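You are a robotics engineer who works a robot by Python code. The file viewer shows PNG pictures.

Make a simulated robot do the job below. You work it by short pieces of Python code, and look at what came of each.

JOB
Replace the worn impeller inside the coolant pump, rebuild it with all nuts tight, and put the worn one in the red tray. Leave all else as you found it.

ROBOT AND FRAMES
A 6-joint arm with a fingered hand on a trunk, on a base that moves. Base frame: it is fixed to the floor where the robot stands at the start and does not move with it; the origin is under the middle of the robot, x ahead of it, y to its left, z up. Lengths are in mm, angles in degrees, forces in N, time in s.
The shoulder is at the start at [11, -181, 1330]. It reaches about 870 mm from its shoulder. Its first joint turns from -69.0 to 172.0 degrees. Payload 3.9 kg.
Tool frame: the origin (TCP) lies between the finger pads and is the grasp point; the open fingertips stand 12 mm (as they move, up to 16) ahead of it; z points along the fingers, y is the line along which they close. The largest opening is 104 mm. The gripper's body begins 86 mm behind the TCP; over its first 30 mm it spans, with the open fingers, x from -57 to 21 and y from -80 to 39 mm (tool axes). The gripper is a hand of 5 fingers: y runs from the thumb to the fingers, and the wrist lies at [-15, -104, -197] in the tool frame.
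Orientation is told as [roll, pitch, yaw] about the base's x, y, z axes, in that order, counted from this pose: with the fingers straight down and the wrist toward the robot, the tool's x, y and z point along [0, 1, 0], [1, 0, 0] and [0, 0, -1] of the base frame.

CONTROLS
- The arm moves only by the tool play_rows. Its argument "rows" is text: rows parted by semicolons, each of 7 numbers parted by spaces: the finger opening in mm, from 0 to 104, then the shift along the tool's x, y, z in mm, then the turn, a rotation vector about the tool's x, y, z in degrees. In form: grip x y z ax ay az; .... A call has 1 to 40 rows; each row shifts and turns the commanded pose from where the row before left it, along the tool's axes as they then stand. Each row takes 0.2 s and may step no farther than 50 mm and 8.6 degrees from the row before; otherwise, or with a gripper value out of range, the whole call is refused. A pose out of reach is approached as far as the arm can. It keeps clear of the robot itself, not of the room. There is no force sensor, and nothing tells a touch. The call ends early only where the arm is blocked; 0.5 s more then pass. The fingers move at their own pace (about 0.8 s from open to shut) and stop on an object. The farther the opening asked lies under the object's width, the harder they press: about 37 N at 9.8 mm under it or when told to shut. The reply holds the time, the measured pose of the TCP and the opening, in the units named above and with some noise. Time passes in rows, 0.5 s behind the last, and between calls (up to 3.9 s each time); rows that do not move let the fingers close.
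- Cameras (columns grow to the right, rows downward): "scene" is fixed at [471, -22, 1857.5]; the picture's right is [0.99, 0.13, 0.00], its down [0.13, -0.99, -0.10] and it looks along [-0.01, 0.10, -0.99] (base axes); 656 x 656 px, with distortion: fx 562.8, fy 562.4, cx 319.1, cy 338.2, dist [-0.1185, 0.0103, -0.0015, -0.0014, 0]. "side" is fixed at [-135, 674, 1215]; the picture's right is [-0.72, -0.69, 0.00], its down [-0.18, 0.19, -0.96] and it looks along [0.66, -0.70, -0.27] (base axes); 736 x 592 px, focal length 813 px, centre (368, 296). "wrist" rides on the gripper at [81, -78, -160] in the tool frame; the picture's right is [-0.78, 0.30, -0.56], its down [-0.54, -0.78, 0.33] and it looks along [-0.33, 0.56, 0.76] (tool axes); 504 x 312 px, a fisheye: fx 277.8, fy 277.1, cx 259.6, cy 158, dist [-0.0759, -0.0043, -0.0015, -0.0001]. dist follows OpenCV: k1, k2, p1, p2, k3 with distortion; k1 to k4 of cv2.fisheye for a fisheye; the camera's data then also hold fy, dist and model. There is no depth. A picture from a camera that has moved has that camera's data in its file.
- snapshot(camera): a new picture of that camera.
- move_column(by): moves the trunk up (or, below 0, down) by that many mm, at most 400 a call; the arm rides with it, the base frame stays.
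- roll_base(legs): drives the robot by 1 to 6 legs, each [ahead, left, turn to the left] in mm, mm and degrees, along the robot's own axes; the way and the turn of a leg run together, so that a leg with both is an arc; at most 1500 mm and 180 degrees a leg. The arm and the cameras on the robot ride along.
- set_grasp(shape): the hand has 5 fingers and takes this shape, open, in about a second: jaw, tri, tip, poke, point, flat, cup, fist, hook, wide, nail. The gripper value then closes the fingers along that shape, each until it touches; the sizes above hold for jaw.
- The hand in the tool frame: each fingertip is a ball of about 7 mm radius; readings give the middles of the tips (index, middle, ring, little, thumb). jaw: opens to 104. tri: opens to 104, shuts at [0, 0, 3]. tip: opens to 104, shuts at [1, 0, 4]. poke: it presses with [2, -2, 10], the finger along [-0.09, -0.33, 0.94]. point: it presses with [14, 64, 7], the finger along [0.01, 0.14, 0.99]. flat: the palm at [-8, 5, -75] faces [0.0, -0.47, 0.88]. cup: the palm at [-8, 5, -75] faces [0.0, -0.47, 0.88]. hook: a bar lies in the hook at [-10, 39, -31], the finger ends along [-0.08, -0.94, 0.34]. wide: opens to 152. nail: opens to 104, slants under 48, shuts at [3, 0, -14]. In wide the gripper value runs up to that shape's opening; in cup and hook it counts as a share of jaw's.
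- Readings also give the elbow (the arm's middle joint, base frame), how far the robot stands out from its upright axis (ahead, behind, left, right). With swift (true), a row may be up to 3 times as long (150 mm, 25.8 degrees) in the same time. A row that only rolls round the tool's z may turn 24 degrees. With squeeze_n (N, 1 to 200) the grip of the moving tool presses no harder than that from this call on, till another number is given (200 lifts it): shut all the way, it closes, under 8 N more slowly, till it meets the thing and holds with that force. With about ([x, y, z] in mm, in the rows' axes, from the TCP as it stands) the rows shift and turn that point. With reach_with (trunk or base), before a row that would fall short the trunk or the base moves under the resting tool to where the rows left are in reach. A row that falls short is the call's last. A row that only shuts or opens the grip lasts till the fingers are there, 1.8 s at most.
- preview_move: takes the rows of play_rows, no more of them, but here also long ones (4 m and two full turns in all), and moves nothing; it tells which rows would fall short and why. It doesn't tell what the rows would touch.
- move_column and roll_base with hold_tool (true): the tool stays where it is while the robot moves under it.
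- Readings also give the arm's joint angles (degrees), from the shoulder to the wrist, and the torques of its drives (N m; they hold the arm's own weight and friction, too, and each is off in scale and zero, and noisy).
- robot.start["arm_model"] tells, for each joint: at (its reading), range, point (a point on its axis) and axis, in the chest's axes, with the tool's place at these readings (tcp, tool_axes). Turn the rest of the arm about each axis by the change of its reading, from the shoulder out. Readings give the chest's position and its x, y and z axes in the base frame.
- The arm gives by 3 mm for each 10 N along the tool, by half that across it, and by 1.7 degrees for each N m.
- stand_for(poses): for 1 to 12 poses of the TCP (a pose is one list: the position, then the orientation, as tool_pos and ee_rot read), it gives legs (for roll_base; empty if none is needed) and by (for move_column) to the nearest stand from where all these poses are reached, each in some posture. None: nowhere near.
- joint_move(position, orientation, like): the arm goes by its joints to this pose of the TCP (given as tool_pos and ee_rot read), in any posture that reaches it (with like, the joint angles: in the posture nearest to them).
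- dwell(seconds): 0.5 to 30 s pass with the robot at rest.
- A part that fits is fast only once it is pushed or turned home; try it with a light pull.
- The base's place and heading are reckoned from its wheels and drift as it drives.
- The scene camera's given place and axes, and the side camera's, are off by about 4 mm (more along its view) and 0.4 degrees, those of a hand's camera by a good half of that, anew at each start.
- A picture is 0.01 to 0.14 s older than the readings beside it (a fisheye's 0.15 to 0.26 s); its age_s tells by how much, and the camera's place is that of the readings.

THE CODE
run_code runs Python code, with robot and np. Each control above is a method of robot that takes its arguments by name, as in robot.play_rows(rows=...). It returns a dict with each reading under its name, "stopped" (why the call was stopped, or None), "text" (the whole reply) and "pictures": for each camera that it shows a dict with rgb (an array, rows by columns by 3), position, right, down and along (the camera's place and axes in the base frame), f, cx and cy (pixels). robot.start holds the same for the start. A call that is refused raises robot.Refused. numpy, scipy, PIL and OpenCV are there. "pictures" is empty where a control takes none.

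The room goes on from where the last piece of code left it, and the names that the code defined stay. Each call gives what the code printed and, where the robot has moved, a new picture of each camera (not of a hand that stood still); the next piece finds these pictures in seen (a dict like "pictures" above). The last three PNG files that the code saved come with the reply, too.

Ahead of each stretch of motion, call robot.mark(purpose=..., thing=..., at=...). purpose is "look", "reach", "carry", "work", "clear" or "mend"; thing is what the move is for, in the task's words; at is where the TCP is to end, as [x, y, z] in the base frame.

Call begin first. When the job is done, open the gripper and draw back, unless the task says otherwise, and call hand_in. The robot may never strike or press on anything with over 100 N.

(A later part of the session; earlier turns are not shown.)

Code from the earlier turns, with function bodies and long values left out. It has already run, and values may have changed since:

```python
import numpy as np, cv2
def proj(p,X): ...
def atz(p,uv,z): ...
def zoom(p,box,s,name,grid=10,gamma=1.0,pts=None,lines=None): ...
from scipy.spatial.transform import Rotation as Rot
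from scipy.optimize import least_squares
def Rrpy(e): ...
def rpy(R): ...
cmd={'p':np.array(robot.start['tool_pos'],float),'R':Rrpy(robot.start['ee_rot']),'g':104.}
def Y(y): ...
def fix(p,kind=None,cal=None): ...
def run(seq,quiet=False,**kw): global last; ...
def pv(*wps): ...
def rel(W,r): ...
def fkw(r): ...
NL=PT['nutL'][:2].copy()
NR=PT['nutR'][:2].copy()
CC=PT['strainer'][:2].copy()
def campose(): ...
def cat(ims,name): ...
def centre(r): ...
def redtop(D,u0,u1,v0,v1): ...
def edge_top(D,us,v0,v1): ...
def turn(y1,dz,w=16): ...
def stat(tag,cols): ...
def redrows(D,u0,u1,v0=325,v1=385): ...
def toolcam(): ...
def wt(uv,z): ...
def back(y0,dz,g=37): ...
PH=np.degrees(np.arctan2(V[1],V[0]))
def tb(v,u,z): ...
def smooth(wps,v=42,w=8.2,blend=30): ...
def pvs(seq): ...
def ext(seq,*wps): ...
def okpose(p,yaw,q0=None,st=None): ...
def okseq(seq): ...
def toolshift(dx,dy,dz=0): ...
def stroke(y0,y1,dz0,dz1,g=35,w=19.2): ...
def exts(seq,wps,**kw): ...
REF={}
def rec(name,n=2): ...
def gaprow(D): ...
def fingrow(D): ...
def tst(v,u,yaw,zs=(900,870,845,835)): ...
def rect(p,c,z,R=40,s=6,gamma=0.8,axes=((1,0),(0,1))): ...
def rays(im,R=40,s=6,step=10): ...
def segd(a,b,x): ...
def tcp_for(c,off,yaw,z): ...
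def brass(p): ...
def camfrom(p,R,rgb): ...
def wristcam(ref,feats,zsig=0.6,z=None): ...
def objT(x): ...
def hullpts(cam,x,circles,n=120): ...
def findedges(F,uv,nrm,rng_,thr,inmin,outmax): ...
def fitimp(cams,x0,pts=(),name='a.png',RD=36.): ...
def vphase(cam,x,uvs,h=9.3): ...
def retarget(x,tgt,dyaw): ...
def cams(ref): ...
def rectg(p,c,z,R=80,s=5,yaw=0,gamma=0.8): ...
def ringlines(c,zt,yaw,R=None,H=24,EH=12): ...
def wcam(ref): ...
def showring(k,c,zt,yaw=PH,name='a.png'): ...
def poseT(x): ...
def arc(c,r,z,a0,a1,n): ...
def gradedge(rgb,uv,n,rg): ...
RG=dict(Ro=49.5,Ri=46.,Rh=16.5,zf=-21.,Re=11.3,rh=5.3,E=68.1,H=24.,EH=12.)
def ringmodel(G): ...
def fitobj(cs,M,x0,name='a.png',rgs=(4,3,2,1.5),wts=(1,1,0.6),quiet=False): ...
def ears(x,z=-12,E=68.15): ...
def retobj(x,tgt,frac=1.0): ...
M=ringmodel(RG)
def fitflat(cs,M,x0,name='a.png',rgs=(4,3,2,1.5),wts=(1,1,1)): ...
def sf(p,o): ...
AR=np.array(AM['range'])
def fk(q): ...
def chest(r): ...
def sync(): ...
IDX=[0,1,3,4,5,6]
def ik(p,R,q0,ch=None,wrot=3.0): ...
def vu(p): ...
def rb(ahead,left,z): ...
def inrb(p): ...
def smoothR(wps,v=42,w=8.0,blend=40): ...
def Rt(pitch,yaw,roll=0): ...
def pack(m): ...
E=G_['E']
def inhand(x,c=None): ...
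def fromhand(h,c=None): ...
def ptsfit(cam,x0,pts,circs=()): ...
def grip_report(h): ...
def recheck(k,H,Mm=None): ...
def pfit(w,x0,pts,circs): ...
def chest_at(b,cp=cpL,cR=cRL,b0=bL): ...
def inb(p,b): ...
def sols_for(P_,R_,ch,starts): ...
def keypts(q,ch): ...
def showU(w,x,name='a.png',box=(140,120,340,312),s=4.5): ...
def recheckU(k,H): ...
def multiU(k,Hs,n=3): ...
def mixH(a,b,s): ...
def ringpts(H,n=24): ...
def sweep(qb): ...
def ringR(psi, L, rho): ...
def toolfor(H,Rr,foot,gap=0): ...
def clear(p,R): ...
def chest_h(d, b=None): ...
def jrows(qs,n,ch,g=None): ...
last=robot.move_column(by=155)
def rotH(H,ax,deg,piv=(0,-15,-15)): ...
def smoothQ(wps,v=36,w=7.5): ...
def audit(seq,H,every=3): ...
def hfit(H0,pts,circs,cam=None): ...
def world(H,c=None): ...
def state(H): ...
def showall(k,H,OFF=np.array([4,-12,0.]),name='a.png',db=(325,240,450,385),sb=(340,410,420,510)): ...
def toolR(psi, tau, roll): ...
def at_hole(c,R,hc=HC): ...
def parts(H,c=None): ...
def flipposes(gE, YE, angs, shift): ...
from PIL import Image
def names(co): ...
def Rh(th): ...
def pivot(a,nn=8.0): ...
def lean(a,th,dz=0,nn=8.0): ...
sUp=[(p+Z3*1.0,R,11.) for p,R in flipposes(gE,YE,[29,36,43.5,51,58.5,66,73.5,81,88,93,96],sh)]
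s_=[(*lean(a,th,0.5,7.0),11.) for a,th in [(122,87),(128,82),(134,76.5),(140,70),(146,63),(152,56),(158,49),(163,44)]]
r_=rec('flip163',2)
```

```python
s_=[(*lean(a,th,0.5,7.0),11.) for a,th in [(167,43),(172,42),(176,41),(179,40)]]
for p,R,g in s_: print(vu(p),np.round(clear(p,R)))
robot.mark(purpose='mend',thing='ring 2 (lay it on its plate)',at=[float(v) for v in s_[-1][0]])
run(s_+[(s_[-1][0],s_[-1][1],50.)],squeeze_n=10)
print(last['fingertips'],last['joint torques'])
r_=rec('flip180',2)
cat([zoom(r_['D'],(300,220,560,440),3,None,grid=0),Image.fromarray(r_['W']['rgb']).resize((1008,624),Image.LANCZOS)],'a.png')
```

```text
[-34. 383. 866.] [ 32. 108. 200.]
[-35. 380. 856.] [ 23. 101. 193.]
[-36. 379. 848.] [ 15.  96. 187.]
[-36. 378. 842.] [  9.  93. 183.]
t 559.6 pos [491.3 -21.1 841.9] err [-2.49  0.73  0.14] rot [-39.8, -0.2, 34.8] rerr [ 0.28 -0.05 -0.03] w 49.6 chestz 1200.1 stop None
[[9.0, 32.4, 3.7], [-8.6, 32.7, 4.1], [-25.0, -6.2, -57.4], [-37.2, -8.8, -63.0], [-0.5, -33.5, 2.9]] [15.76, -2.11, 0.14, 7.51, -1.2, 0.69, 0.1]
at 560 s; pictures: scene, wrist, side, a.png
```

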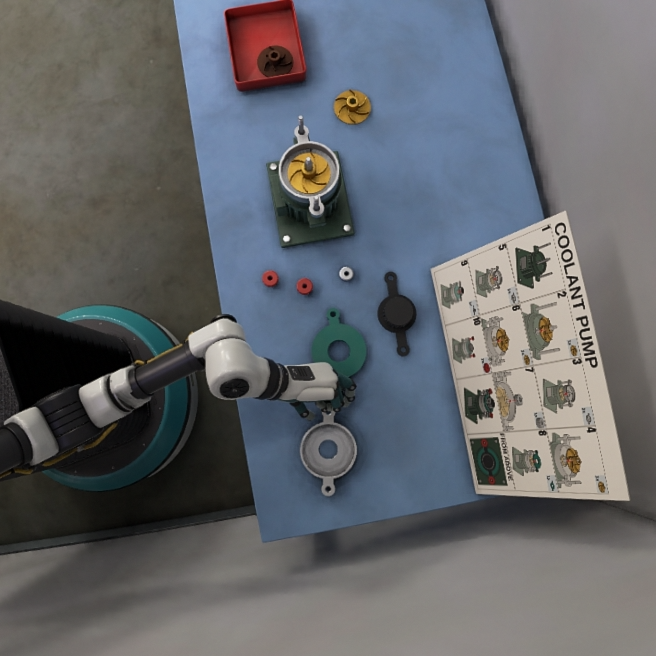

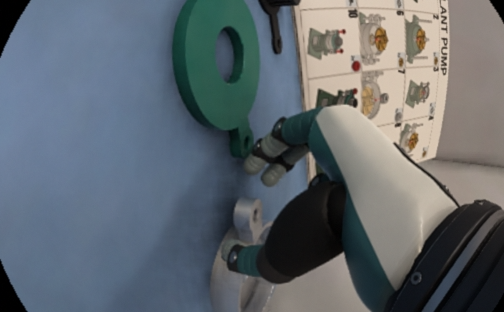

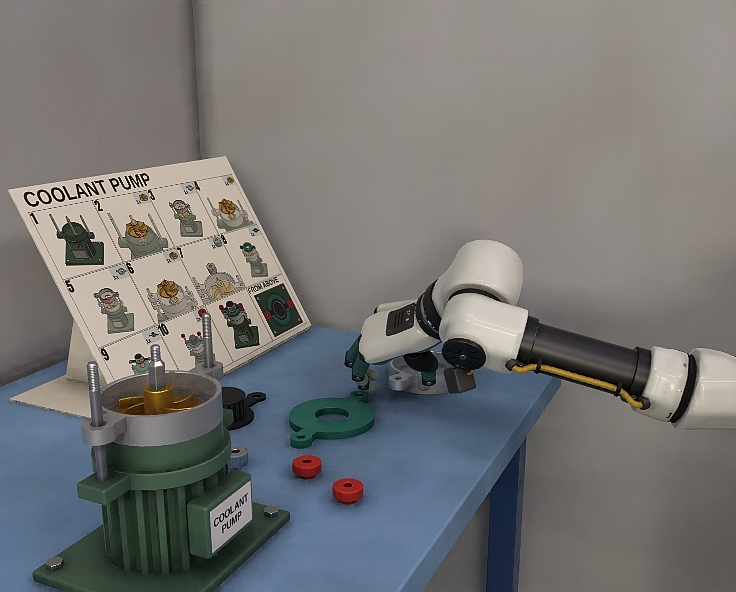

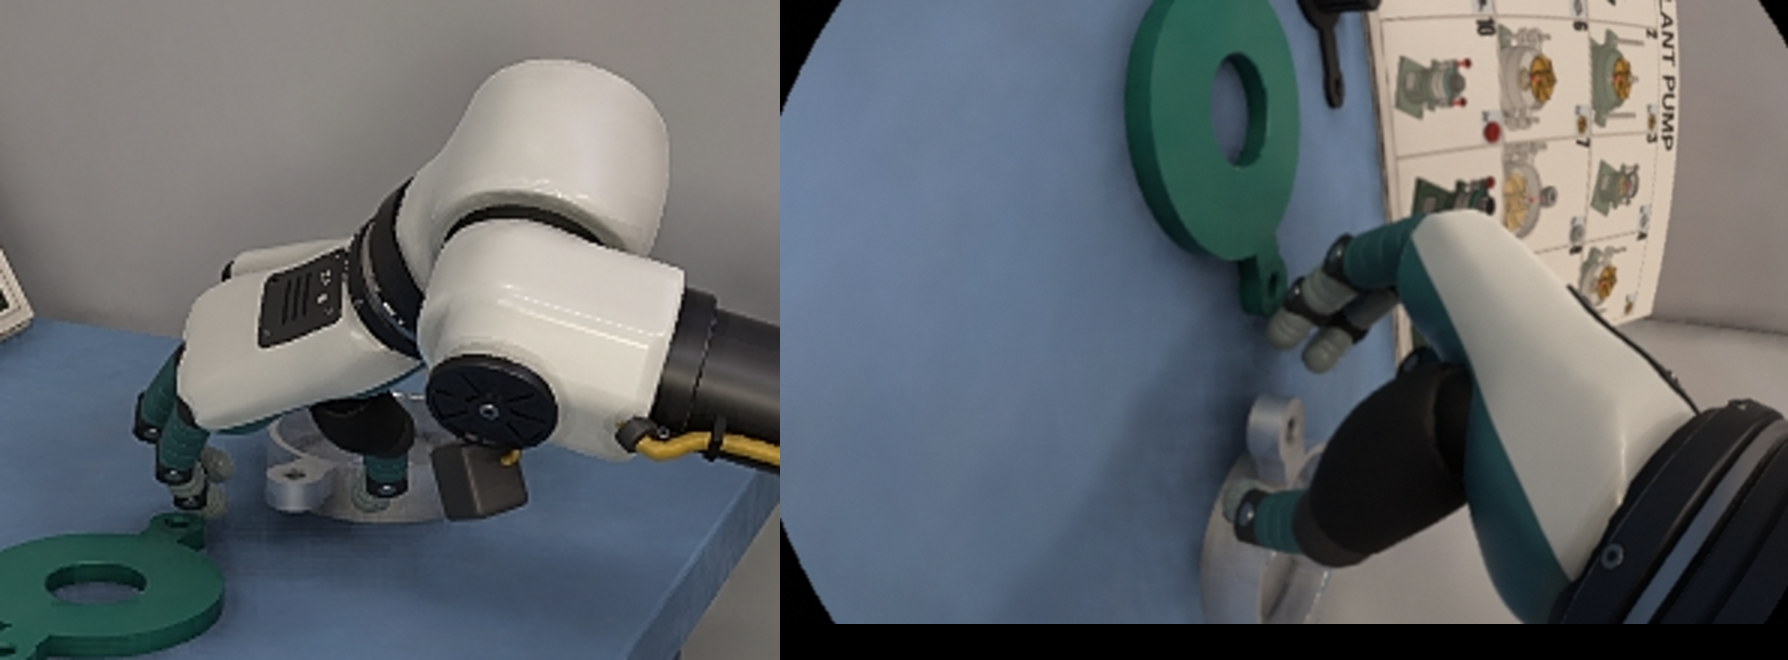

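```python
print(list(REF.keys()))
Sx=fix(REF['flip180']['S']) if False else None
cs_=cams(REF['flip180'])
print([c['position'] for c in cs_])
zoom(cs_[1],(285,395,375,505),9,'a.png',grid=10)
```

```text
['str_grip', 'str_up', 'str_hover', 'str_set', 'cov_hover', 'cov_grip', 'cov_10', 'cov_up', 'cov_up2', 'cov_hover2', 'cov_set', 'cov_left', 'sn_hover', 'sn_grip', 'sn_1', 'sn_up', 'sn_set', 'i3_hover', 'i3_grip', 'i3_14', 'i3_25', 'i3_up', 'i3_hover2', 'i3_set', 'i3_left', 'r2_hover', 'r2_grip', 'r2_10', 'r2_up', 'r2_hover2', 'r2_set', 'r2_left', 'i2_hover', 'i2_grip', 'i2_24', 'i2_up', 'i2_hover2', 'i2_set', 'i2_left', 'r1_hover', 'r1_grip', 'r1_12', 'r1_40', 'r1_up', 'r1_hover2', 'r1_set', 'r1_left', 'i1_hover', 'i1_grip', 'i1_30', 'i1_up', 'i1_hover2', 'i1_set', 'in_hover', 'in_grip', 'in_lift', 'in_over', 'in_stub', 'in_hex', 'in_mid', 'in_seat', 'in_left', 'r1b_hover', 'r1b_grip', 'r1b_lift', 'r1b_over', 'r1b_in', 'r1b_seat', 'i2b_hover', 'i2b_grip', 'i2b_lift', 'i2b_over', 'i2b_stub', 'i2b_hex', 'i2b_seat', 'r2b_hover', 'r2b_grip', 'r2b_lift', 'r2b_over', 'fl_1', 'fl_2', 'fl_3', 'fl_4', 'fl_5', 'fl_6', 'fl_7', 'fl_8', 'fm_1', 'fm_2', 'fm_3', 'fm_4', 'fm_5', 'fm_6', 'fm_7', 'fm_8', 'fn_1', 'fn_2', 'fn_3', 'fn_4', 'fn_5', 'fn_6', 'fn_7', 'fe_1', 'fe_2', 'fe_3', 'flip25', 'flip88', 'flip118', 'flip163', 'flip180']
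[array([-140.34,  670.36, 1213.97]), array([ 473.74,  -22.61, 1850.35]), array([338.19,  66.66, 913.95])]
at 560 s; pictures: a.png
```

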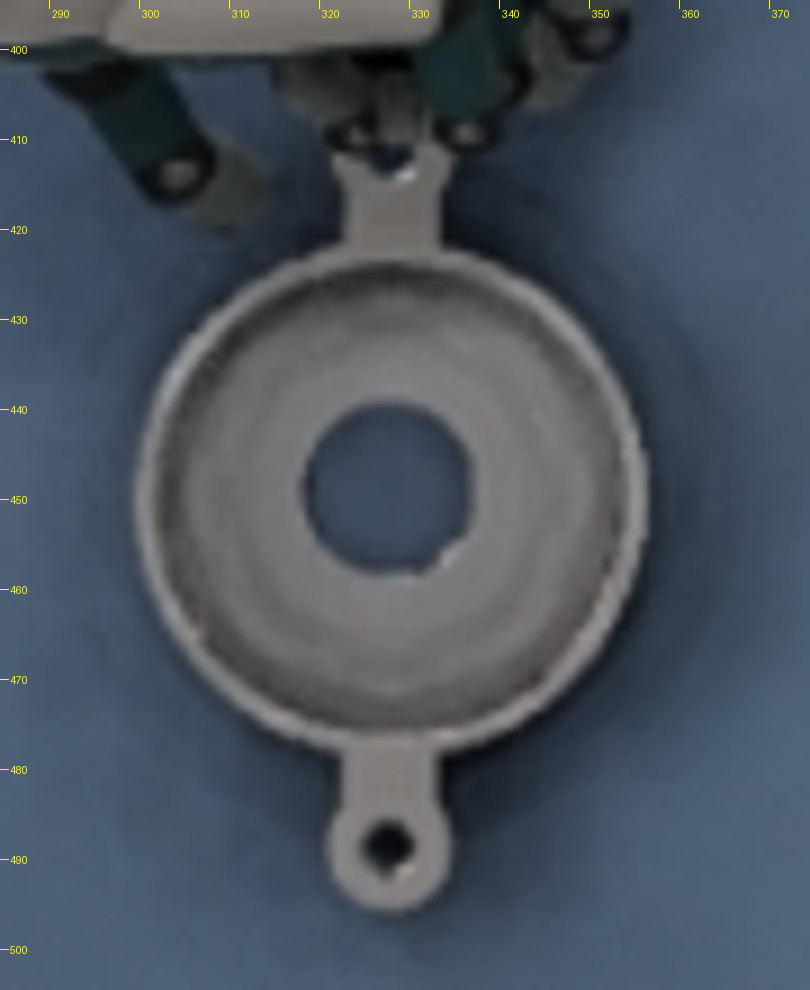

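```python
c0_=atz(cs_[1],(327.9,449.8),843.5); e_=atz(cs_[1],(327.7,488.6),843.5); print(c0_,e_,np.degrees(np.arctan2((e_-c0_)[0],-(e_-c0_)[1])))
ms=[arc((0,-E),RG['Re'],0,150,390,16),arc((0,0),RG['Ro'],0,-75,75,16),arc((0,0),RG['Ro'],0,105,255,16),arc((0,-E),RG['rh'],0,20,200,5)]
MS=(np.vstack([a[0] for a in ms]),np.vstack([a[1] for a in ms]))
xR=fitflat([cs_[1]],[MS],[c0_[0],c0_[1],843.5,0,0,7.5-PH],rgs=(1.5,1.2,1.0)); print(vu(xR[:3]))
old=REF['r2b_hover']['r']; print(old['text'])
chO=chest(old); qO=np.array(old['joint angles'])
for k in ['r2b_hover','r2b_grip','r1b_grip','r1b_over','r2_grip','r1_grip','cov_grip','cov_set']:
    r=REF[k]['r']; print(k,REF[k]['cmd']['p'],r['tool_pos'],r['ee_rot'],r['width'],r['fingertips'],r['joint angles'],r['chest position'],r['shape'])
for z in (845,890,950):
    for yw in (7.5,18.6):
        q_,e,er=ik(np.r_[xR[:2],z],Y(yw),qO,chO); print(z,yw,np.round(q_),round(e,1),round(er,1))
print(AR)
```

```text
[ 505.41 -111.28  843.5 ] [ 514.45 -179.05  843.5 ] 7.595867368860594
flat [ 505.9  -112.76  843.5     0.      0.    -11.01] yaw 7.57 n [45] rms 0.99
[-53. 468. 844.]
time: 443.9
tool_pos: [603.3, -19.4, 865.5]
ee_rot: [0.1, 0.1, -3.9]
width: 99.0
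shape: tri
fingertips: [[8.9, 57.7, 2.5], [-8.1, 58.6, 4.0], [-24.2, -7.5, -55.7], [-36.8, -7.9, -62.3], [-0.1, -58.7, 1.0]]
joint angles: [10.5, 50.7, 0.0, 49.7, 41.5, -38.7, 16.8]
joint torques: [7.86, 16.63, 0.5, 4.55, -1.0, 0.72, 0.13]
elbow: [197.0, 25.2, 1154.1]
joints allow a turn about the tool's z of: [60.0, -10.0]
trunk travel left (down, up): [-455.0, 2.0]
robot x, y, heading: [-135.4, 319.2, 38.1]
stands out: [430.0, 295.0, 288.0, 788.0]
chest position: [-154.3, 297.7, 1352.2]
chest axes: [[0.7863, 0.6179, 0.0], [-0.6179, 0.7863, 0.0046], [0.0028, -0.0036, 1.0]]
r2b_hover [604.2 -17.9 863.7] [603.3, -19.4, 865.5] [0.1, 0.1, -3.9] 99.0 [[8.9, 57.7, 2.5], [-8.1, 58.6, 4.0], [-24.2, -7.5, -55.7], [-36.8, -7.9, -62.3], [-0.1, -58.7, 1.0]] [10.5, 50.7, 0.0, 49.7, 41.5, -38.7, 16.8] [-154.3, 297.7, 1352.2] tri
r2b_grip [604.3 -18.6 841.5] [602.7, -20.3, 843.9] [0.1, 0.0, -3.5] 96.4 [[8.9, 55.3, 4.1], [-7.8, 54.3, 5.1], [-24.6, -5.6, -63.6], [-36.2, -7.9, -68.4], [-0.7, -53.2, 2.9]] [15.8, 48.0, 0.0, 41.3, 42.8, -35.4, 9.3] [-154.4, 298.3, 1352.2] tri
r1b_grip [500.5  70.2 850.5] [499.3, 68.7, 852.6] [0.0, 0.5, 18.2] 93.1 [[7.4, 52.5, 4.7], [-8.0, 52.4, 3.5], [-24.6, -6.8, -61.8], [-36.0, -7.3, -67.0], [-0.3, -55.9, 3.6]] [-21.6, 56.8, 0.0, 85.1, 40.4, -31.4, 27.9] [-154.2, 298.1, 1352.3] tri
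r1b_over [ 407.3  348.2 1030. ] [407.0, 349.1, 1029.4] [-0.1, 0.2, 18.2] 93.4 [[7.4, 52.5, 4.7], [-9.0, 51.9, 3.8], [-25.0, -4.8, -66.0], [-36.6, -5.4, -71.2], [-0.1, -55.0, 3.3]] [9.7, 13.6, 0.0, 121.5, 0.3, -96.6, 21.8] [-154.9, 300.5, 1352.8] tri
r2_grip [406.96 348.88 985.2 ] [405.8, 348.5, 986.7] [-0.3, 0.0, 18.4] 94.3 [[8.1, 56.5, 4.2], [-7.9, 54.1, 4.7], [-24.8, -7.3, -61.0], [-35.6, -6.8, -65.9], [0.8, -52.6, 2.7]] [5.3, 12.6, 0.0, 117.9, -1.0, -88.6, 22.0] [-156.7, 300.1, 1350.5] tri
r1_grip [407.09 348.82 961.2 ] [406.4, 349.6, 963.5] [0.1, -0.2, 18.3] 96.4 [[9.1, 54.6, 3.5], [-8.9, 52.7, 3.6], [-25.1, -6.6, -60.2], [-36.1, -7.7, -67.7], [0.0, -53.7, 2.8]] [3.5, 12.0, 0.0, 115.0, -1.7, -83.6, 22.6] [-155.1, 300.1, 1351.7] tri
cov_grip [407.37 348.6  994.7 ] [407.3, 347.7, 996.7] [0.0, 0.0, 18.7] 92.7 [[8.9, 53.4, 3.8], [-8.7, 53.0, 4.5], [-25.0, -7.0, -60.4], [-36.2, -8.2, -65.7], [-0.9, -53.7, 3.2]] [6.2, 13.4, 0.0, 118.8, 0.1, -90.3, 22.2] [-155.8, 300.0, 1351.2] tri
cov_set [501.06  68.55 829.4 ] [501.2, 68.2, 831.7] [0.0, 0.1, 18.4] 93.6 [[9.3, 53.6, 3.6], [-8.1, 53.3, 4.9], [-24.8, -3.7, -66.4], [-36.7, -4.1, -71.7], [0.0, -53.7, 2.8]] [-18.6, 53.2, 0.0, 81.5, 41.0, -30.9, 22.7] [-154.2, 297.4, 1350.2] tri
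845 7.5 [-25.  66.   0.  60.  86. -20.  -6.] 0.0 0.0
845 18.6 [-16.  66.   0.  50. 109. -30. -42.] 0.0 0.0
890 7.5 [-49.  83.   0.  70. 100.  -5.   6.] 0.0 0.0
890 18.6 [-35.  79.   0.  59. 130. -22. -42.] 0.0 0.0
950 7.5 [-53.  95.   0.  55. 164. -23. -46.] 18.6 5.0
950 18.6 [-48.  92.   0.  53. 164. -30. -59.] 11.4 3.5
[[ -66.  170.]
 [ -23.  147.]
 [   0.    0.]
 [   2.  144.]
 [-164.  164.]
 [-115.  115.]
 [-172.  172.]]
at 560 s; pictures: a.png
```

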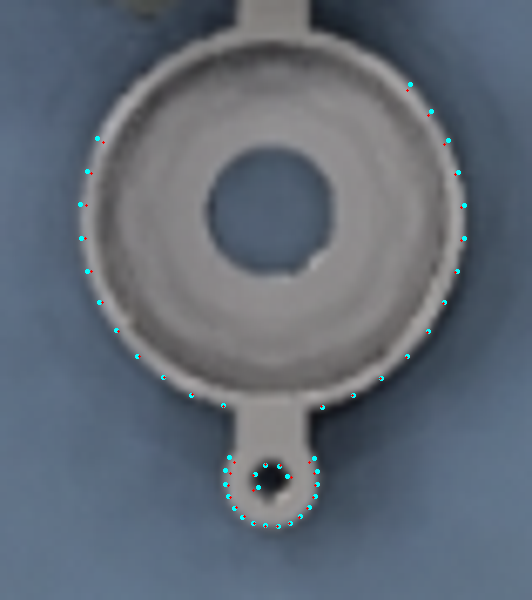

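```python
import time
RW=np.array([505.7,-112.3]); RYAW=7.6
def chest_at(v,u,h,d=0):
    b_=np.r_[tb(v,u,0)[:2],h]; return chest_h(d,b_),b_
def solve(p,yw,ch,q0=None):
    q0=np.array([5,25,0,100,0,-70,20.]) if q0 is None else q0
    return ik(np.array(p,float),Y(yw),q0,ch)
def margin(q): return min((q[IDX]-AR[IDX,0]).min(),(AR[IDX,1]-q[IDX]).min())
def yspan(p,ch,step=12):
    q0,e,er=solve(p,30,ch)
    if e>0.3: return (0,0)
    o=[]
    for sg in(-1,1):
        q=q0; yw=30
        while abs(yw-30)<130:
            q1,e,er=ik(np.array(p,float),Y(yw+sg*step),q,ch)
            if e>0.3 or margin(q1)<2 or abs(q1[5])<14 or np.abs(q1-q).max()>28: break
            q=q1; yw+=sg*step
        o.append(yw)
    return tuple(o)
t0=time.time()
for (v,u,h,d) in [(-523.5,-145.3,38.1,0),(-523.5,-60,38.1,0),(-523.5,0,38.1,0),(-540,-60,25,0),(-540,0,25,0),(-560,-30,18,0),(-560,40,30,0),(-580,0,30,152),(-580,-60,30,152)]:
    ch_,b_=chest_at(v,u,h,d); o=[]
    for p,yw in [((*RW,838),RYAW),((*RW,900),RYAW),(tb(-20,330,960),12),(tb(0,170,1050),PH),((*CC,1062),PH),((460.4,550.7,842.6),25),((460.4,550.7,1000),25)]:
        q_,e,er=solve(p,yw,ch_); o.append('%d/%d/%d%s'%(q_[4],q_[5],margin(q_),'!' if e>.3 else ''))
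    print((v,u,h,d),o,[yspan((*P_[:2],z),ch_) for P_,z in((NL,1025),(CC,1012),(NR,1025))],round(time.time()-t0))
```

```text
(-523.5, -145.3, 38.1, 0) ['85/-21/45', '123/-5/14', '51/-27/26!', '40/-63/25!', '2/-101/13', '-19/-49/16', '-17/-76/14'] [(-54, 114), (-54, 126), (-42, 126)] 2
(-523.5, -60, 38.1, 0) ['38/-17/32', '-25/2/11!', '25/-41/27!', '27/-82/18', '-19/-99/15', '-32/-42/9', '-26/-70/5'] [(18, 114), (-54, 114), (-42, 126)] 3
(-523.5, 0, 38.1, 0) ['22/-24/31', '-12/-12/8!', '19/-45/27!', '9/-97/17', '-30/-94/3', '-50/-30/0!', '-32/-66/1'] [(0, 0), (18, 114), (-54, 114)] 4
(-540, -60, 25, 0) ['41/-41/65', '43/-46/63', '27/-67/44', '7/-94/20', '-26/-90/0!', '-51/-24/0!', '-19/-58/0!'] [(0, 0), (30, 114), (-66, 102)] 5
(-540, 0, 25, 0) ['30/-45/61', '33/-51/54', '17/-74/40', '-5/-95/19', '-19/-93/0!', '-66/-18/0!', '-8/-41/0!'] [(0, 0), (0, 0), (30, 102)] 6
(-560, -30, 18, 0) ['30/-47/52', '31/-56/56', '15/-74/40', '-5/-91/17', '-13/-90/0!', '-89/-11/0!', '6/-38/0!'] [(0, 0), (0, 0), (30, 114)] 7
(-560, 40, 30, 0) ['25/-45/61', '28/-50/50', '14/-75/39', '-8/-94/20', '-24/-90/0!', '-63/-21/0!', '-22/-38/0!'] [(0, 0), (0, 0), (18, 114)] 8
(-580, 0, 30, 152) ['45/-36/40!', '57/-52/43!', '38/-86/27', '1/-114/0!', '-30/-109/0!', '-29/-43/0!', '-16/-71/0!'] [(0, 0), (30, 54), (-30, 30)] 8
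(-580, -60, 30, 152) ['60/-29/40!', '72/-45/53!', '54/-60/32!', '20/-114/0!', '-22/-114/0', '-26/-60/2', '-23/-81/0'] [(30, 54), (-6, 42), (0, 0)] 9
at 560 s; pictures: none, as the robot has not moved
```

```python
t0=time.time(); cand=[]
tests=[((*RW,838),RYAW),((*RW,890),RYAW),((*CC,1060),PH),((*NL[:2],1035),30),((*NL[:2],1035),105),((*CC,1030),-30),((460.4,550.7,842.6),25)]
for v in (-560,-540,-520,-500):
    for u in (-190,-160,-130,-100,-70):
        for h in (20,25,30,35,40):
            ch_,b_=chest_at(v,u,h,0); o=[]
            for p,yw in tests:
                q_,e,er=solve(p,yw,ch_); o.append((q_[5],margin(q_),e))
                if e>0.5: break
            o=np.array(o)
            if len(o)==len(tests) and o[:,2].max()<0.5: cand.append((v,u,h,round(o[0,0]),round(o[1,0]),np.round(o[:,1]).astype(int).tolist()))
print(time.time()-t0)
for c in sorted(cand,key=lambda c:c[4]): print(c)
```

```text
19.23873233795166
(-520, -160, 20, -42, -48, [24, 50, 10, 1, 0, 1, 3])
(-520, -160, 25, -40, -43, [37, 55, 17, 8, 1, 6, 7])
(-520, -130, 25, -39, -41, [52, 65, 11, 2, 1, 2, 4])
(-540, -160, 30, -38, -39, [32, 53, 16, 16, 4, 14, 11])
(-540, -130, 30, -36, -36, [50, 61, 17, 10, 4, 9, 9])
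(-540, -100, 30, -35, -35, [60, 56, 13, 5, 4, 5, 2])
(-520, -160, 30, -36, -34, [44, 59, 15, 15, 4, 12, 10])
(-500, -190, 30, -38, -34, [31, 53, 14, 18, 5, 14, 12])
(-560, -130, 35, -33, -31, [47, 53, 17, 19, 8, 15, 14])
(-520, -130, 30, -33, -31, [57, 51, 16, 8, 3, 7, 8])
(-520, -100, 30, -32, -30, [57, 47, 12, 3, 2, 3, 6])
(-540, -160, 35, -33, -29, [39, 51, 16, 20, 8, 13, 16])
(-500, -160, 30, -32, -28, [51, 49, 13, 13, 3, 11, 9])
(-560, -160, 40, -33, -25, [30, 45, 18, 21, 14, 10, 21])
(-540, -130, 35, -29, -24, [54, 42, 15, 17, 7, 14, 13])
(-500, -190, 35, -33, -24, [36, 41, 15, 17, 12, 9, 16])
(-500, -130, 30, -29, -24, [55, 41, 14, 6, 1, 5, 7])
(-520, -190, 40, -37, -23, [19, 36, 16, 20, 20, 6, 22])
(-500, -100, 30, -28, -23, [50, 37, 10, 0, 1, 1, 4])
(-520, -160, 35, -29, -22, [48, 40, 14, 19, 8, 12, 14])
(-540, -100, 35, -27, -21, [52, 36, 16, 11, 6, 11, 11])
(-540, -70, 35, -27, -21, [48, 33, 14, 6, 6, 6, 9])
(-500, -190, 40, -29, -20, [36, 23, 12, 16, 24, 5, 21])
(-560, -130, 40, -25, -17, [51, 33, 16, 21, 12, 11, 18])
(-540, -160, 40, -27, -17, [42, 32, 17, 19, 15, 8, 20])
(-520, -130, 35, -24, -15, [49, 30, 14, 15, 6, 13, 12])
(-500, -160, 35, -24, -13, [49, 27, 13, 17, 9, 11, 13])
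(-520, -160, 40, -22, -12, [44, 21, 15, 18, 16, 7, 19])
(-520, -100, 35, -23, -12, [44, 24, 15, 9, 5, 9, 10])
(-520, -70, 35, -23, -12, [41, 20, 12, 3, 4, 4, 8])
(-560, -100, 40, -22, -11, [46, 24, 16, 20, 10, 12, 16])
(-560, -70, 40, -22, -10, [42, 20, 16, 15, 9, 13, 5])
(-540, -130, 40, -20, -5, [43, 17, 14, 19, 12, 10, 17])
(-500, -130, 35, -19, -3, [41, 15, 12, 13, 6, 12, 11])
(-540, -100, 40, -17, 0, [37, 13, 14, 18, 10, 11, 15])
(-500, -100, 35, -18, 1, [36, 13, 14, 6, 4, 6, 8])
(-520, -130, 40, -14, 9, [34, 13, 13, 18, 12, 9, 16])
(-500, -160, 40, -17, 10, [35, 6, 13, 17, 18, 6, 18])
at 560 s; pictures: none, as the robot has not moved
```

```python
def pathq(P,ch,q0=None):
    o=[];q=None if q0 is None else q0
    for p,yw in P:
        q,e,er=solve(p,yw,ch,q); o.append(np.r_[q,e,margin(q)])
    return np.array(o)
def lin(W,n=5): return [(np.array(a[0])+(np.array(b[0])-np.array(a[0]))*t,a[1]+(b[1]-a[1])*t) for a,b in zip(W[:-1],W[1:]) for t in np.linspace(0,1,n,endpoint=False)]+[W[-1]]
WR=[((*RW,838),RYAW),((*RW,880),RYAW),(tb(0,400,900),12),(tb(40,285,960),PH),(tb(40,190,1050),PH),((*CC,1060),PH)]
for (v,u,h) in [(-523.5,-145.3,38.1),(-560,-130,35),(-550,-150,35),(-560,-160,37),(-575,-140,37),(-575,-120,35),(-540,-160,35)]:
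    ch_,b_=chest_at(v,u,h,0); Q=pathq(lin(WR),ch_)
    oth=[solve(p,yw,ch_) for p,yw in [((500,71,830),PH),((597.3,152.3,841),PH),((597.3,152.3,950),PH),((356,184,835),40),((420,178,835),42),((494,214,833),60),((460.4,550.7,842.6),25),(tb(110,-160,1045),25)]]
    print((v,u,h),'path q6max',Q[:,5].max().round(),'margin',Q[:,8].min().round(),'err',Q[:,7].max().round(1),'| spans',[yspan((*P_[:2],z),ch_,6) for P_,z in((NL,1016),(NL,1032),(CC,1006),(CC,1025),(NR,1016),(NR,1032))],'| others',['%d/%d%s'%(q_[5],margin(q_),'!' if e>.3 else '') for q_,e,er in oth])
```

```text
(-523.5, -145.3, 38.1) path q6max -13.0 margin 14.0 err 9.5 | spans [(-54, 120), (-54, 120), (-54, 126), (-48, 126), (-48, 132), (-42, 126)] | others ['-31/50', '-43/51', '-56/58', '-34/32', '-36/44', '-53/61', '-49/16', '-84/15']
(-560, -130, 35) path q6max -31.0 margin 17.0 err 0.0 | spans [(-66, 120), (-60, 114), (-66, 120), (-60, 120), (-60, 120), (-54, 120)] | others ['-40/65', '-37/24', '-59/55', '-46/40', '-48/52', '-59/55', '-36/14', '-77/12']
(-550, -150, 35) path q6max -31.0 margin 16.0 err 0.0 | spans [(-60, 120), (-60, 114), (-60, 120), (-60, 120), (-60, 120), (-54, 120)] | others ['-38/65', '-39/27', '-58/56', '-42/40', '-45/52', '-58/56', '-42/15', '-80/13']
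(-560, -160, 37) path q6max -32.0 margin 17.0 err 0.0 | spans [(-60, 120), (-54, 120), (-60, 126), (-54, 120), (-54, 120), (-54, 120)] | others ['-36/64', '-34/15!', '-57/57', '-38/41', '-42/54', '-57/57', '-42/18', '-80/18']
(-575, -140, 37) path q6max -33.0 margin 18.0 err 0.0 | spans [(-60, 120), (-60, 120), (-66, 126), (-60, 120), (-60, 120), (-54, 120)] | others ['-39/64', '-33/15!', '-57/53', '-43/42', '-45/55', '-58/55', '-33/16', '-77/16']
(-575, -120, 35) path q6max -34.0 margin 18.0 err 0.0 | spans [(-66, 120), (-60, 120), (-66, 120), (-60, 120), (-66, 120), (-60, 120)] | others ['-42/62', '-32/14!', '-58/54', '-48/42', '-50/55', '-59/53', '-26/3!', '-74/12']
(-540, -160, 35) path q6max -30.0 margin 16.0 err 0.0 | spans [(-60, 120), (-60, 114), (-60, 120), (-54, 120), (-54, 120), (-48, 120)] | others ['-37/62', '-40/33', '-58/56', '-39/39', '-43/51', '-58/56', '-45/15', '-81/14']
at 560 s; pictures: none, as the robot has not moved
```

```python
OFF=np.array([4,-12,0.])   # world = robot + OFF at the present stand
hov=np.r_[RW,885]-OFF
cmd['g']=50.
sq=smoothQ([(cmd['p']+[0,0,32],Rh(36)),(cmd['p']*0.6+hov*0.4+[0,0,36],Rrpy([-20,0,24])),(hov,Y(RYAW))],v=28,w=7)
sq=[(p,R,g) for (p,R,_),g in zip(sq,np.r_[50,50,np.linspace(55,104,len(sq)-2)])]
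for p,R,g in sq: print(vu(p),np.round(rpy(R)),round(g),np.round(clear(p,R)))
pvs(sq)
bN=np.array(last['robot x, y, heading']); bT=np.r_[tb(-545,-150,0)[:2]-OFF[:2],35.]
q_=np.array(last['joint angles'])
for d in (152,100,50,0):
    ch_=chest_h(d,bN); q_,e,er=ik(hov,Y(RYAW),q_,ch_); print('d',d,np.round(q_),round(e,1),vu(keypts(q_,ch_)['elbow']))
for t in np.linspace(0,1,7):
    ch_=chest_h(0,bN+(bT-bN)*t); q_,e,er=ik(hov,Y(RYAW),q_,ch_); print('t',round(t,2),np.round(q_),round(e,1),vu(keypts(q_,ch_)['elbow']))
th=np.radians(bT[2]-bN[2]); A=np.array([[np.sin(th)/th,-(1-np.cos(th))/th],[(1-np.cos(th))/th,np.sin(th)/th]])
leg=np.r_[np.linalg.solve(A,inrb(np.r_[bT[:2],0])[:2]),bT[2]-bN[2]]; print(leg)
```

```text
[-36. 378. 856.] [-39.   0.  35.] 50 [ 23. 111. 200.]
[-36. 378. 875.] [-35.  -0.  34.] 50 [ 43. 140. 225.]
[-37. 384. 885.] [-30.  -0.  31.] 55 [ 54. 162. 242.]
[-40. 396. 892.] [-26.  -0.  28.] 62 [ 62. 182. 256.]
[-42. 408. 895.] [-21.  -0.  24.] 69 [ 66. 197. 265.]
[-45. 418. 895.] [-16.  -0.  21.] 76 [ 67. 206. 268.]
[-47. 428. 894.] [-11.  -1.  17.] 83 [ 67. 215. 270.]
[-49. 439. 892.] [-7. -1. 13.] 90 [ 66. 221. 269.]
[-52. 450. 888.] [-2. -0.  9.] 97 [ 63. 225. 265.]
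[-53. 455. 885.] [0. 0. 8.] 104 [ 60. 226. 262.]
10 every row is in reach
d 152 [ 35.  12.   0.  90.  -1. -87.  19.] 0.0 [-432.  440.  936.]
d 100 [ 31.  11.   0.  83.  -2. -78.  20.] 0.0 [-452.  437.  981.]
d 50 [ 29.  10.   0.  75.  -4. -68.  21.] 0.0 [-464.  433. 1029.]
d 0 [ 29.   9.   0.  64.  -5. -58.  22.] 0.0 [-468.  429. 1081.]
t 0.0 [ 29.   9.   0.  64.  -5. -58.  22.] 0.0 [-468.  429. 1081.]
t 0.17 [ 21.  18.   0.  73.   5. -60.  21.] 0.0 [-468.  419. 1072.]
t 0.33 [ 13.  29.   0.  78.  15. -58.  22.] 0.0 [-469.  415. 1080.]
t 0.5 [  5.  41.   0.  79.  27. -52.  23.] 0.0 [-468.  409. 1106.]
t 0.67 [ -4.  51.   0.  77.  39. -43.  23.] 0.0 [-461.  391. 1147.]
t 0.83 [-12.  60.   0.  72.  55. -34.  16.] 0.0 [-440.  355. 1188.]
t 1.0 [-14.  66.   0.  60.  79. -29.  -5.] 0.0 [-403.  298. 1214.]
[251.85 352.97   4.7 ]
at 560 s; pictures: scene, wrist, side
```

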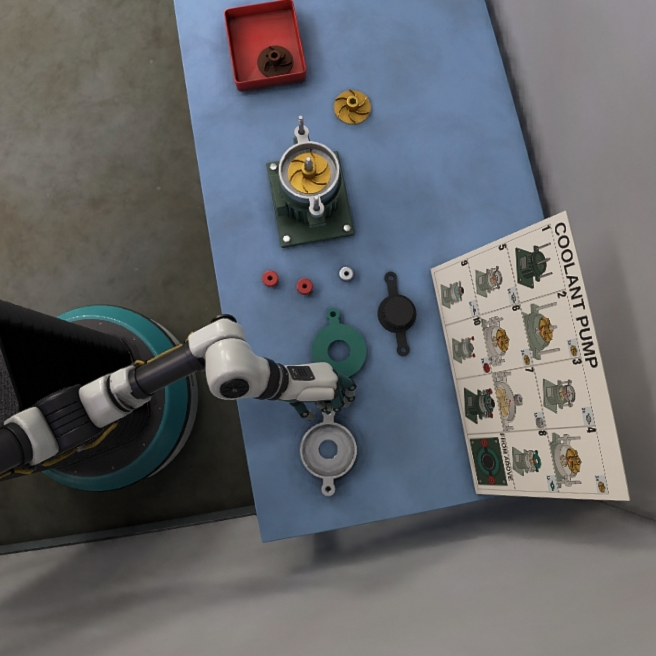

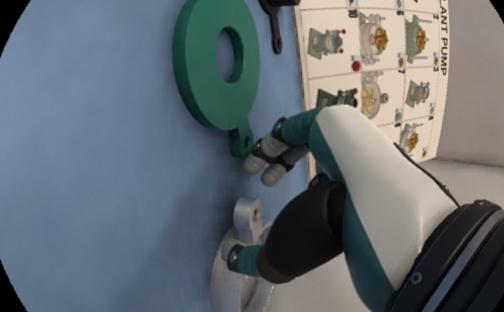

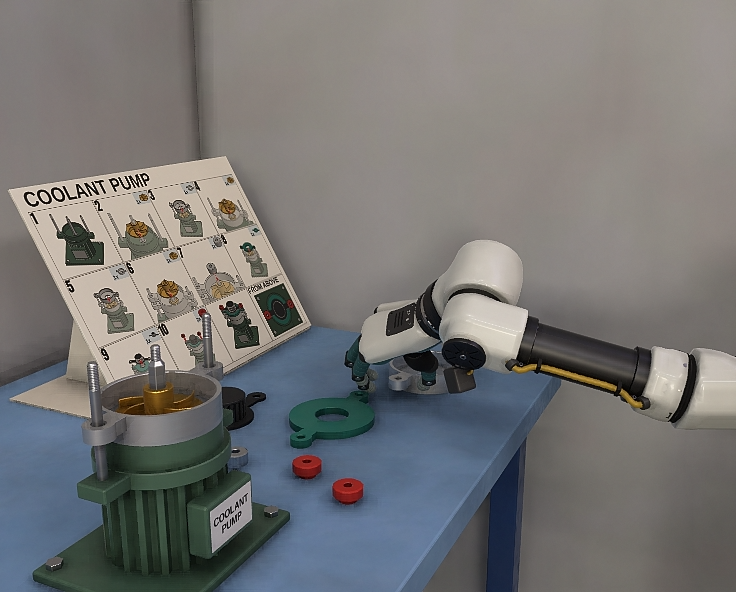

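```python
robot.mark(purpose='reach',thing='ring 2',at=[float(v) for v in hov])
run(sq,squeeze_n=25)
r_=rec('r2c_pre',2)
last=robot.move_column(by=150,hold_tool=True); print(last['text'])
```

```text
t 562.0 pos [ 500.6 -100.2  885.9] err [-1.1  0.1  0.9] rot [0.2, 0.3, 7.6] rerr [ 0.16  0.32 -0.  ] w 103.7 chestz 1201.8 stop None
time: 565.0
tool_pos: [500.9, -101.0, 883.7]
ee_rot: [-0.1, 0.2, 7.8]
width: 103.7
shape: tri
fingertips: [[8.9, 59.2, 2.9], [-7.6, 59.4, 4.4], [-25.5, -7.3, -54.1], [-35.2, -9.2, -62.3], [-0.7, -59.6, 3.2]]
joint angles: [28.0, 8.5, 0.0, 66.2, -5.6, -59.7, 22.1]
joint torques: [15.56, 3.32, 0.22, 8.08, -0.99, 0.56, 0.06]
elbow: [95.7, -208.8, 1077.0]
trunk travel left (down, up): [-455.0, 2.0]
robot x, y, heading: [-182.8, -104.2, 30.3]
stands out: [662.0, 284.0, 284.0, 407.0]
chest position: [-205.1, -121.5, 1350.0]
chest axes: [[0.8648, 0.5021, -0.0013], [-0.5021, 0.8648, 0.0025], [0.0024, -0.0015, 1.0]]
at 565 s; pictures: scene, wrist, side
```

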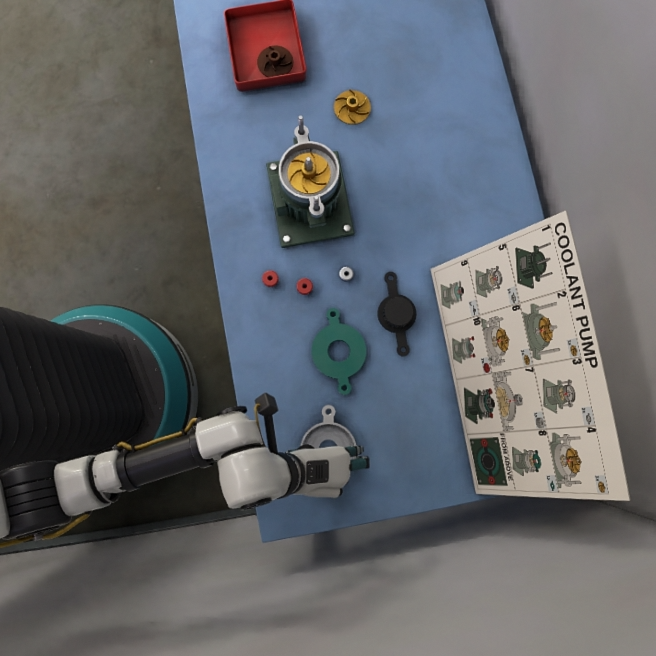

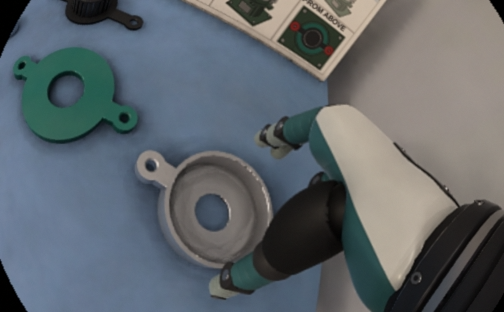

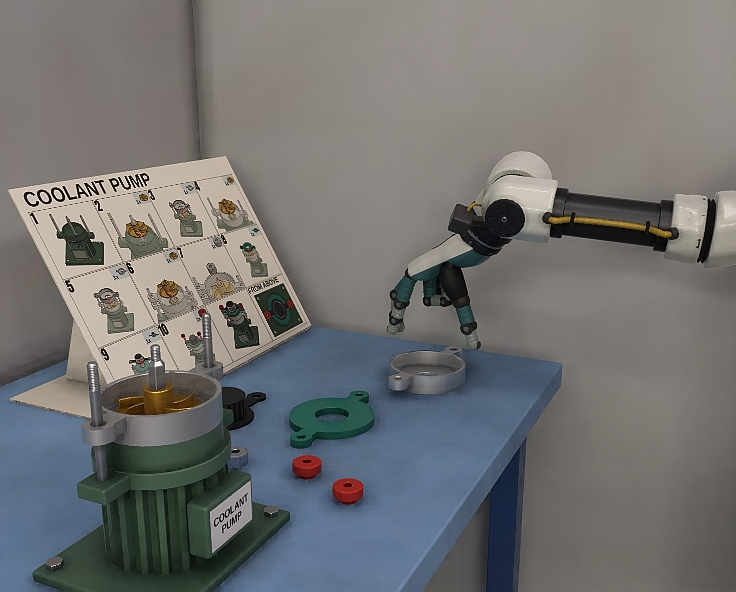

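```python
last=robot.roll_base(legs=[[float(round(v,1)) for v in leg]],hold_tool=True); print(last['text'])
print('cmd',cmd['p'])
```

```text
time: 574.1
tool_pos: [499.5, -102.2, 885.7]
ee_rot: [0.2, -0.2, 8.1]
width: 103.7
shape: tri
fingertips: [[8.9, 59.2, 2.9], [-7.6, 59.4, 4.4], [-25.5, -7.3, -54.1], [-35.2, -9.2, -62.3], [-0.7, -59.6, 3.2]]
joint angles: [-19.5, 68.4, 0.0, 64.2, 78.6, -25.8, 0.7]
joint torques: [4.15, 18.56, 0.38, 0.63, -0.63, 0.77, 0.04]
elbow: [117.7, -76.9, 1226.0]
trunk travel left (down, up): [-454.0, 3.0]
robot x, y, heading: [-164.5, 323.8, 35.1]
stands out: [363.0, 297.0, 288.0, 797.0]
chest position: [-184.9, 302.7, 1349.8]
chest axes: [[0.8165, 0.5773, 0.0004], [-0.5773, 0.8165, 0.0046], [0.0023, -0.004, 1.0]]
cmd [ 501.7 -100.3  885. ]
at 574 s; pictures: scene, wrist, side
```

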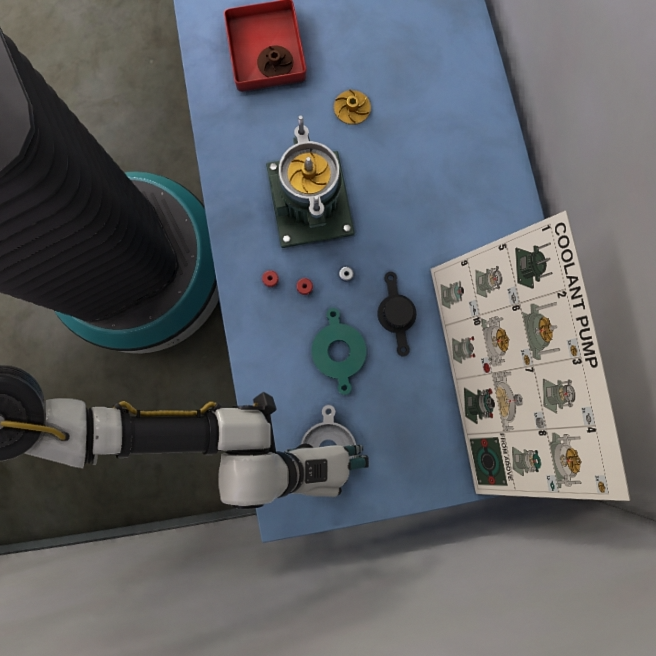

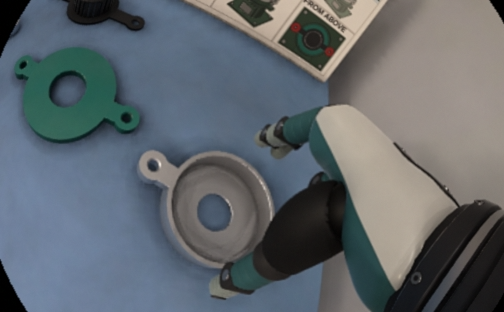

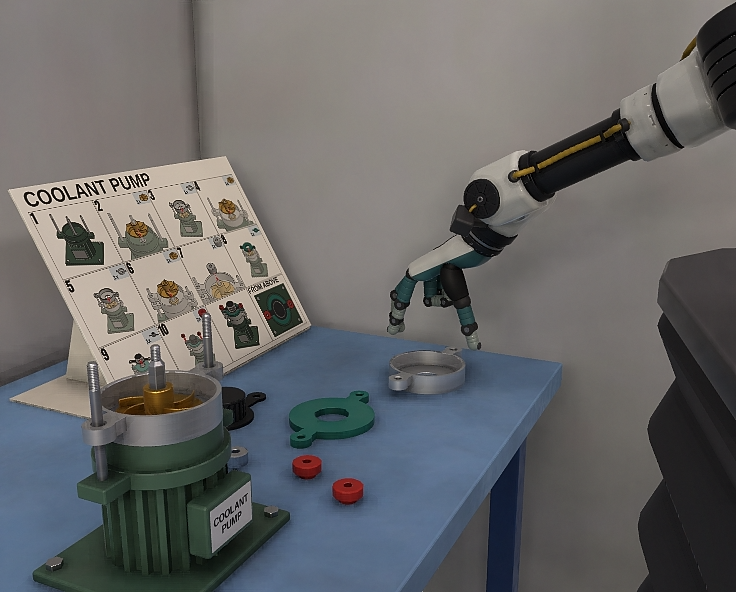

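```python
r_=rec('r2c_hover',3)
# averaged measured pose
PS=[robot.snapshot(camera='wrist') for i in range(6)]
print([ (a.get('tool_pos'),a.get('ee_rot')) for a in PS])
wc=wcam(r_); xw=fitflat([wc],[M[2]],[501.7,-100.3,843.5,0,0,7.6-PH],name='a.png',rgs=(6,4,3,2,1.5))
zoom(wc,(0,0,200,200),5,'b.png',grid=10)
zoom(fix(r_['S']),(295,300,385,425),8,'c.png',grid=10)
```

```text
[(None, None), (None, None), (None, None), (None, None), (None, None), (None, None)]
flat [509.15 -97.31 843.5    0.     0.    -3.76] yaw 14.81 n [49] rms 1.37
at 574 s; pictures: a.png, b.png, c.png
```

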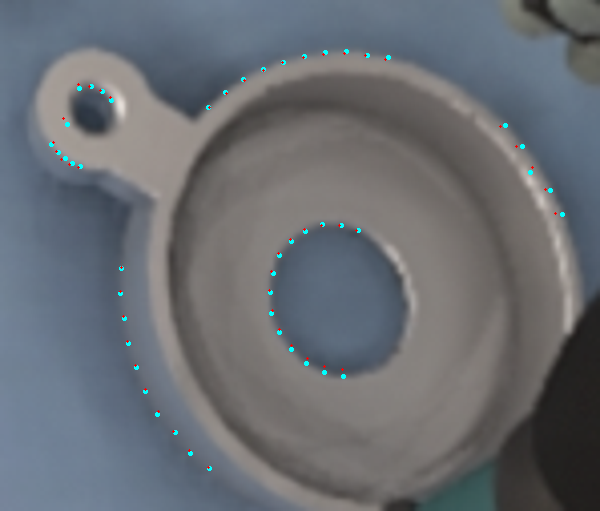

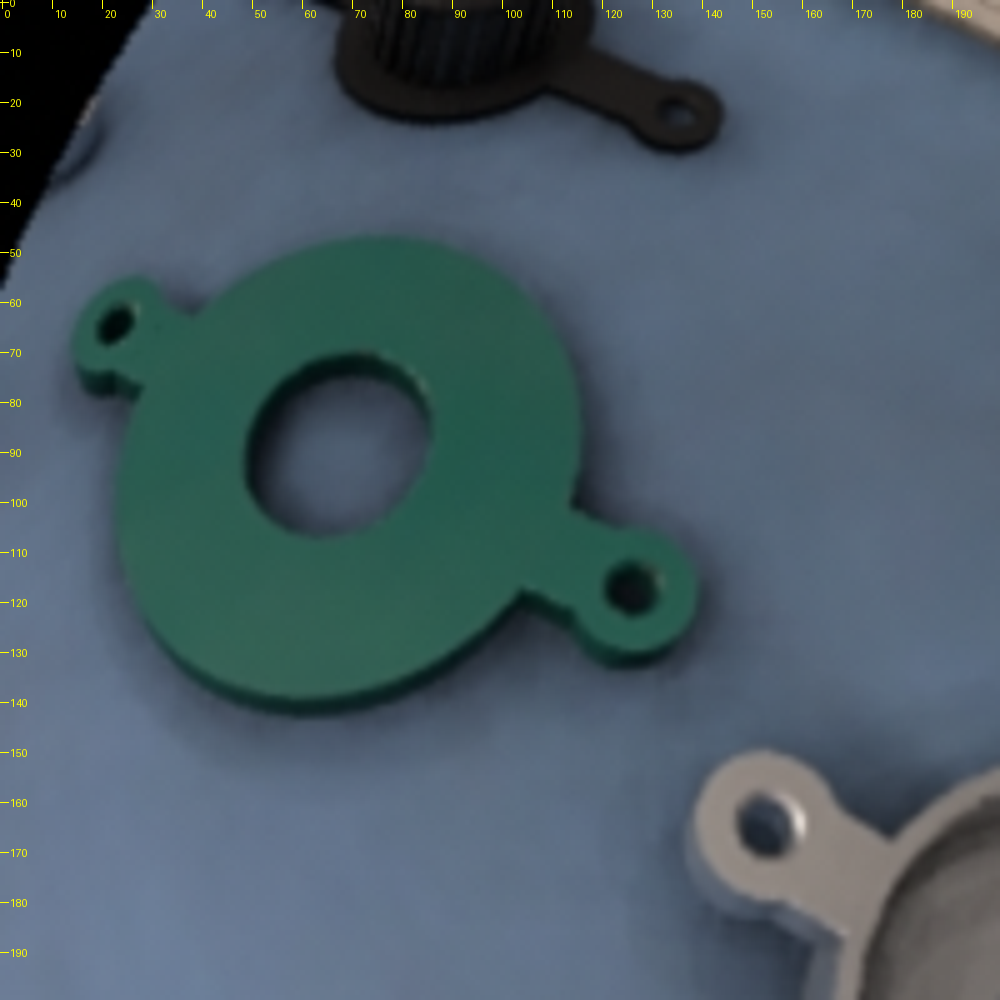

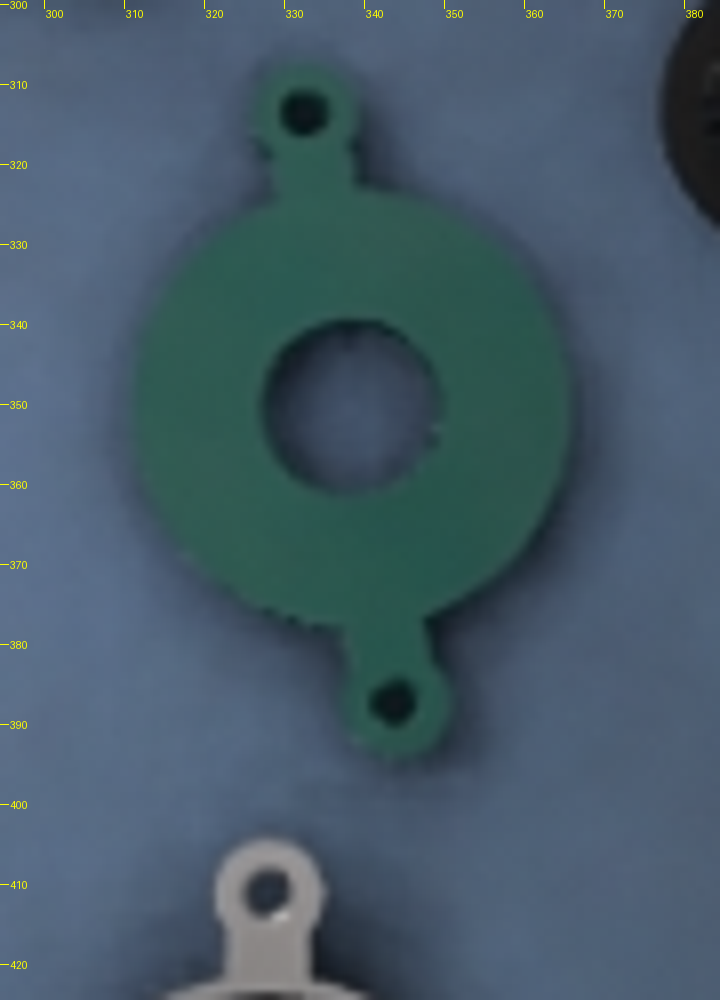

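```python
Sx=fix(r_['S'])
def holec(c,uv,z,r,rg=1.5,n=24):
    # centre of a round hole's top edge, on the plane z
    x=atz(c,uv,z)[:2]
    for it in range(3):
        L,T=arc((0,0),r,0,0,345,n); P=L+np.r_[x,z]; u=proj(c,P); t=proj(c,P+0.2*T)-u; t/=np.linalg.norm(t,axis=1)[:,None]; nn=np.c_[t[:,1],-t[:,0]]
        d,ok=gradedge(c['rgb'],u,nn,rg); e=u[ok]+d[ok,None]*nn[ok]
        s=least_squares(lambda y:((proj(c,arc((0,0),y[2],0,0,345,n)[0][ok]+np.r_[y[:2],z])-e)*nn[ok]).sum(1),np.r_[x,r],loss='soft_l1',f_scale=0.3); x=s.x[:2]
    return np.r_[x,z],s.x[2]
Wp=[((22.8,64.0),(332.4,313.4),828.5,5.3),((67.2,88.0),(338.4,350.2),828.5,20),((126.0,116.5),(343.6,387.1),828.5,5.3),((134.6,21.8),(403,350.5),823.5,4.5),((153.5,164.2),(327.9,410.8),843.5,5.3)]
A_=[];B_=[]
for uw,us,z,r in Wp:
    a,ra=holec(wc,uw,z,r); b2,rb2=holec(Sx,us,z,r,1.0); print(np.round(a,1),round(ra,1),np.round(b2,1),round(rb2,1),np.round(b2-a,1),'| manual',np.round(atz(Sx,us,z)-atz(wc,uw,z),1)); A_.append(a);B_.append(b2)
a,ra=holec(wc,(214,212),822.5,16.5); b2,rb2=holec(fix(REF['flip180']['S']),(327.7,448.7),822.5,16.5,1.0); print(np.round(a,1),round(ra,1),np.round(b2,1),round(rb2,1),np.round(b2-a,1)); A_.append(a);B_.append(b2)
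UV=np.array([proj(wc,a) for a in A_]).reshape(-1,2); B_=np.array(B_)
def resP(y,free=6):
    c=camfrom(cmd['p']+y[:3],Rot.from_rotvec(np.radians(y[3:6])).as_matrix()@cmd['R'],None); return np.r_[(proj(c,B_)-UV).ravel()/0.5,y[3:5]/0.4]
s_=least_squares(resP,np.zeros(6)); print(np.round(s_.x,2),np.round(s_.fun,1),np.round(np.sqrt(np.diag(np.linalg.inv(s_.jac.T@s_.jac))),2))
yw_=np.degrees(np.arctan2(-(A_[4]-A_[5])[0],(A_[4]-A_[5])[1])); print('ring yaw in wrist',yw_)
xw=fitflat([wc],[M[2]],[A_[5][0],A_[5][1],843.5,0,0,yw_-PH],name='a.png',rgs=(2,1.5,1.2))
```

```text
[481.4 145.5 828.5] 4.1 [480.5 133.4 828.5] 5.1 [ -0.8 -12.1   0. ] | manual [ -1.8 -12.2   0. ]
[501.6  80.7 828.5] 19.9 [500.3  67.9 828.5] 20.4 [ -1.3 -12.8   0. ] | manual [ -1.6 -12.2  -0. ]
[521.4  16.2 828.5] 4.6 [518.9   2.6 828.5] 4.7 [ -2.5 -13.7   0. ] | manual [ -3.7 -13.7   0. ]
[618.1 100.9 823.5] 5.0 [617.6  86.3 823.5] 4.1 [ -0.5 -14.6   0. ] | manual [ -0.2 -16.5   0. ]
[498.4 -29.9 843.5] 4.6 [496.  -43.4 843.5] 4.7 [ -2.4 -13.4   0. ] | manual [ -3.5 -12.8   0. ]
[508.7 -98.3 822.5] 17.1 [ 505.4 -111.5  822.5] 17.1 [ -3.4 -13.2   0. ]
[ -3.52 -13.51   0.14   0.16   0.03  -0.62] [-0.5 -0.1 -0.3 -0.3 -0.3  0.9  0.7  0.1  0.4 -0.3 -0.3 -0.4  0.4  0.1] [0.59 0.42 1.02 0.27 0.28 0.16]
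ring yaw in wrist 8.574533946582072
flat [509.17 -97.3  843.5    0.     0.   -10.77] yaw 7.8 n [52] rms 0.97
at 574 s; pictures: a.png
```

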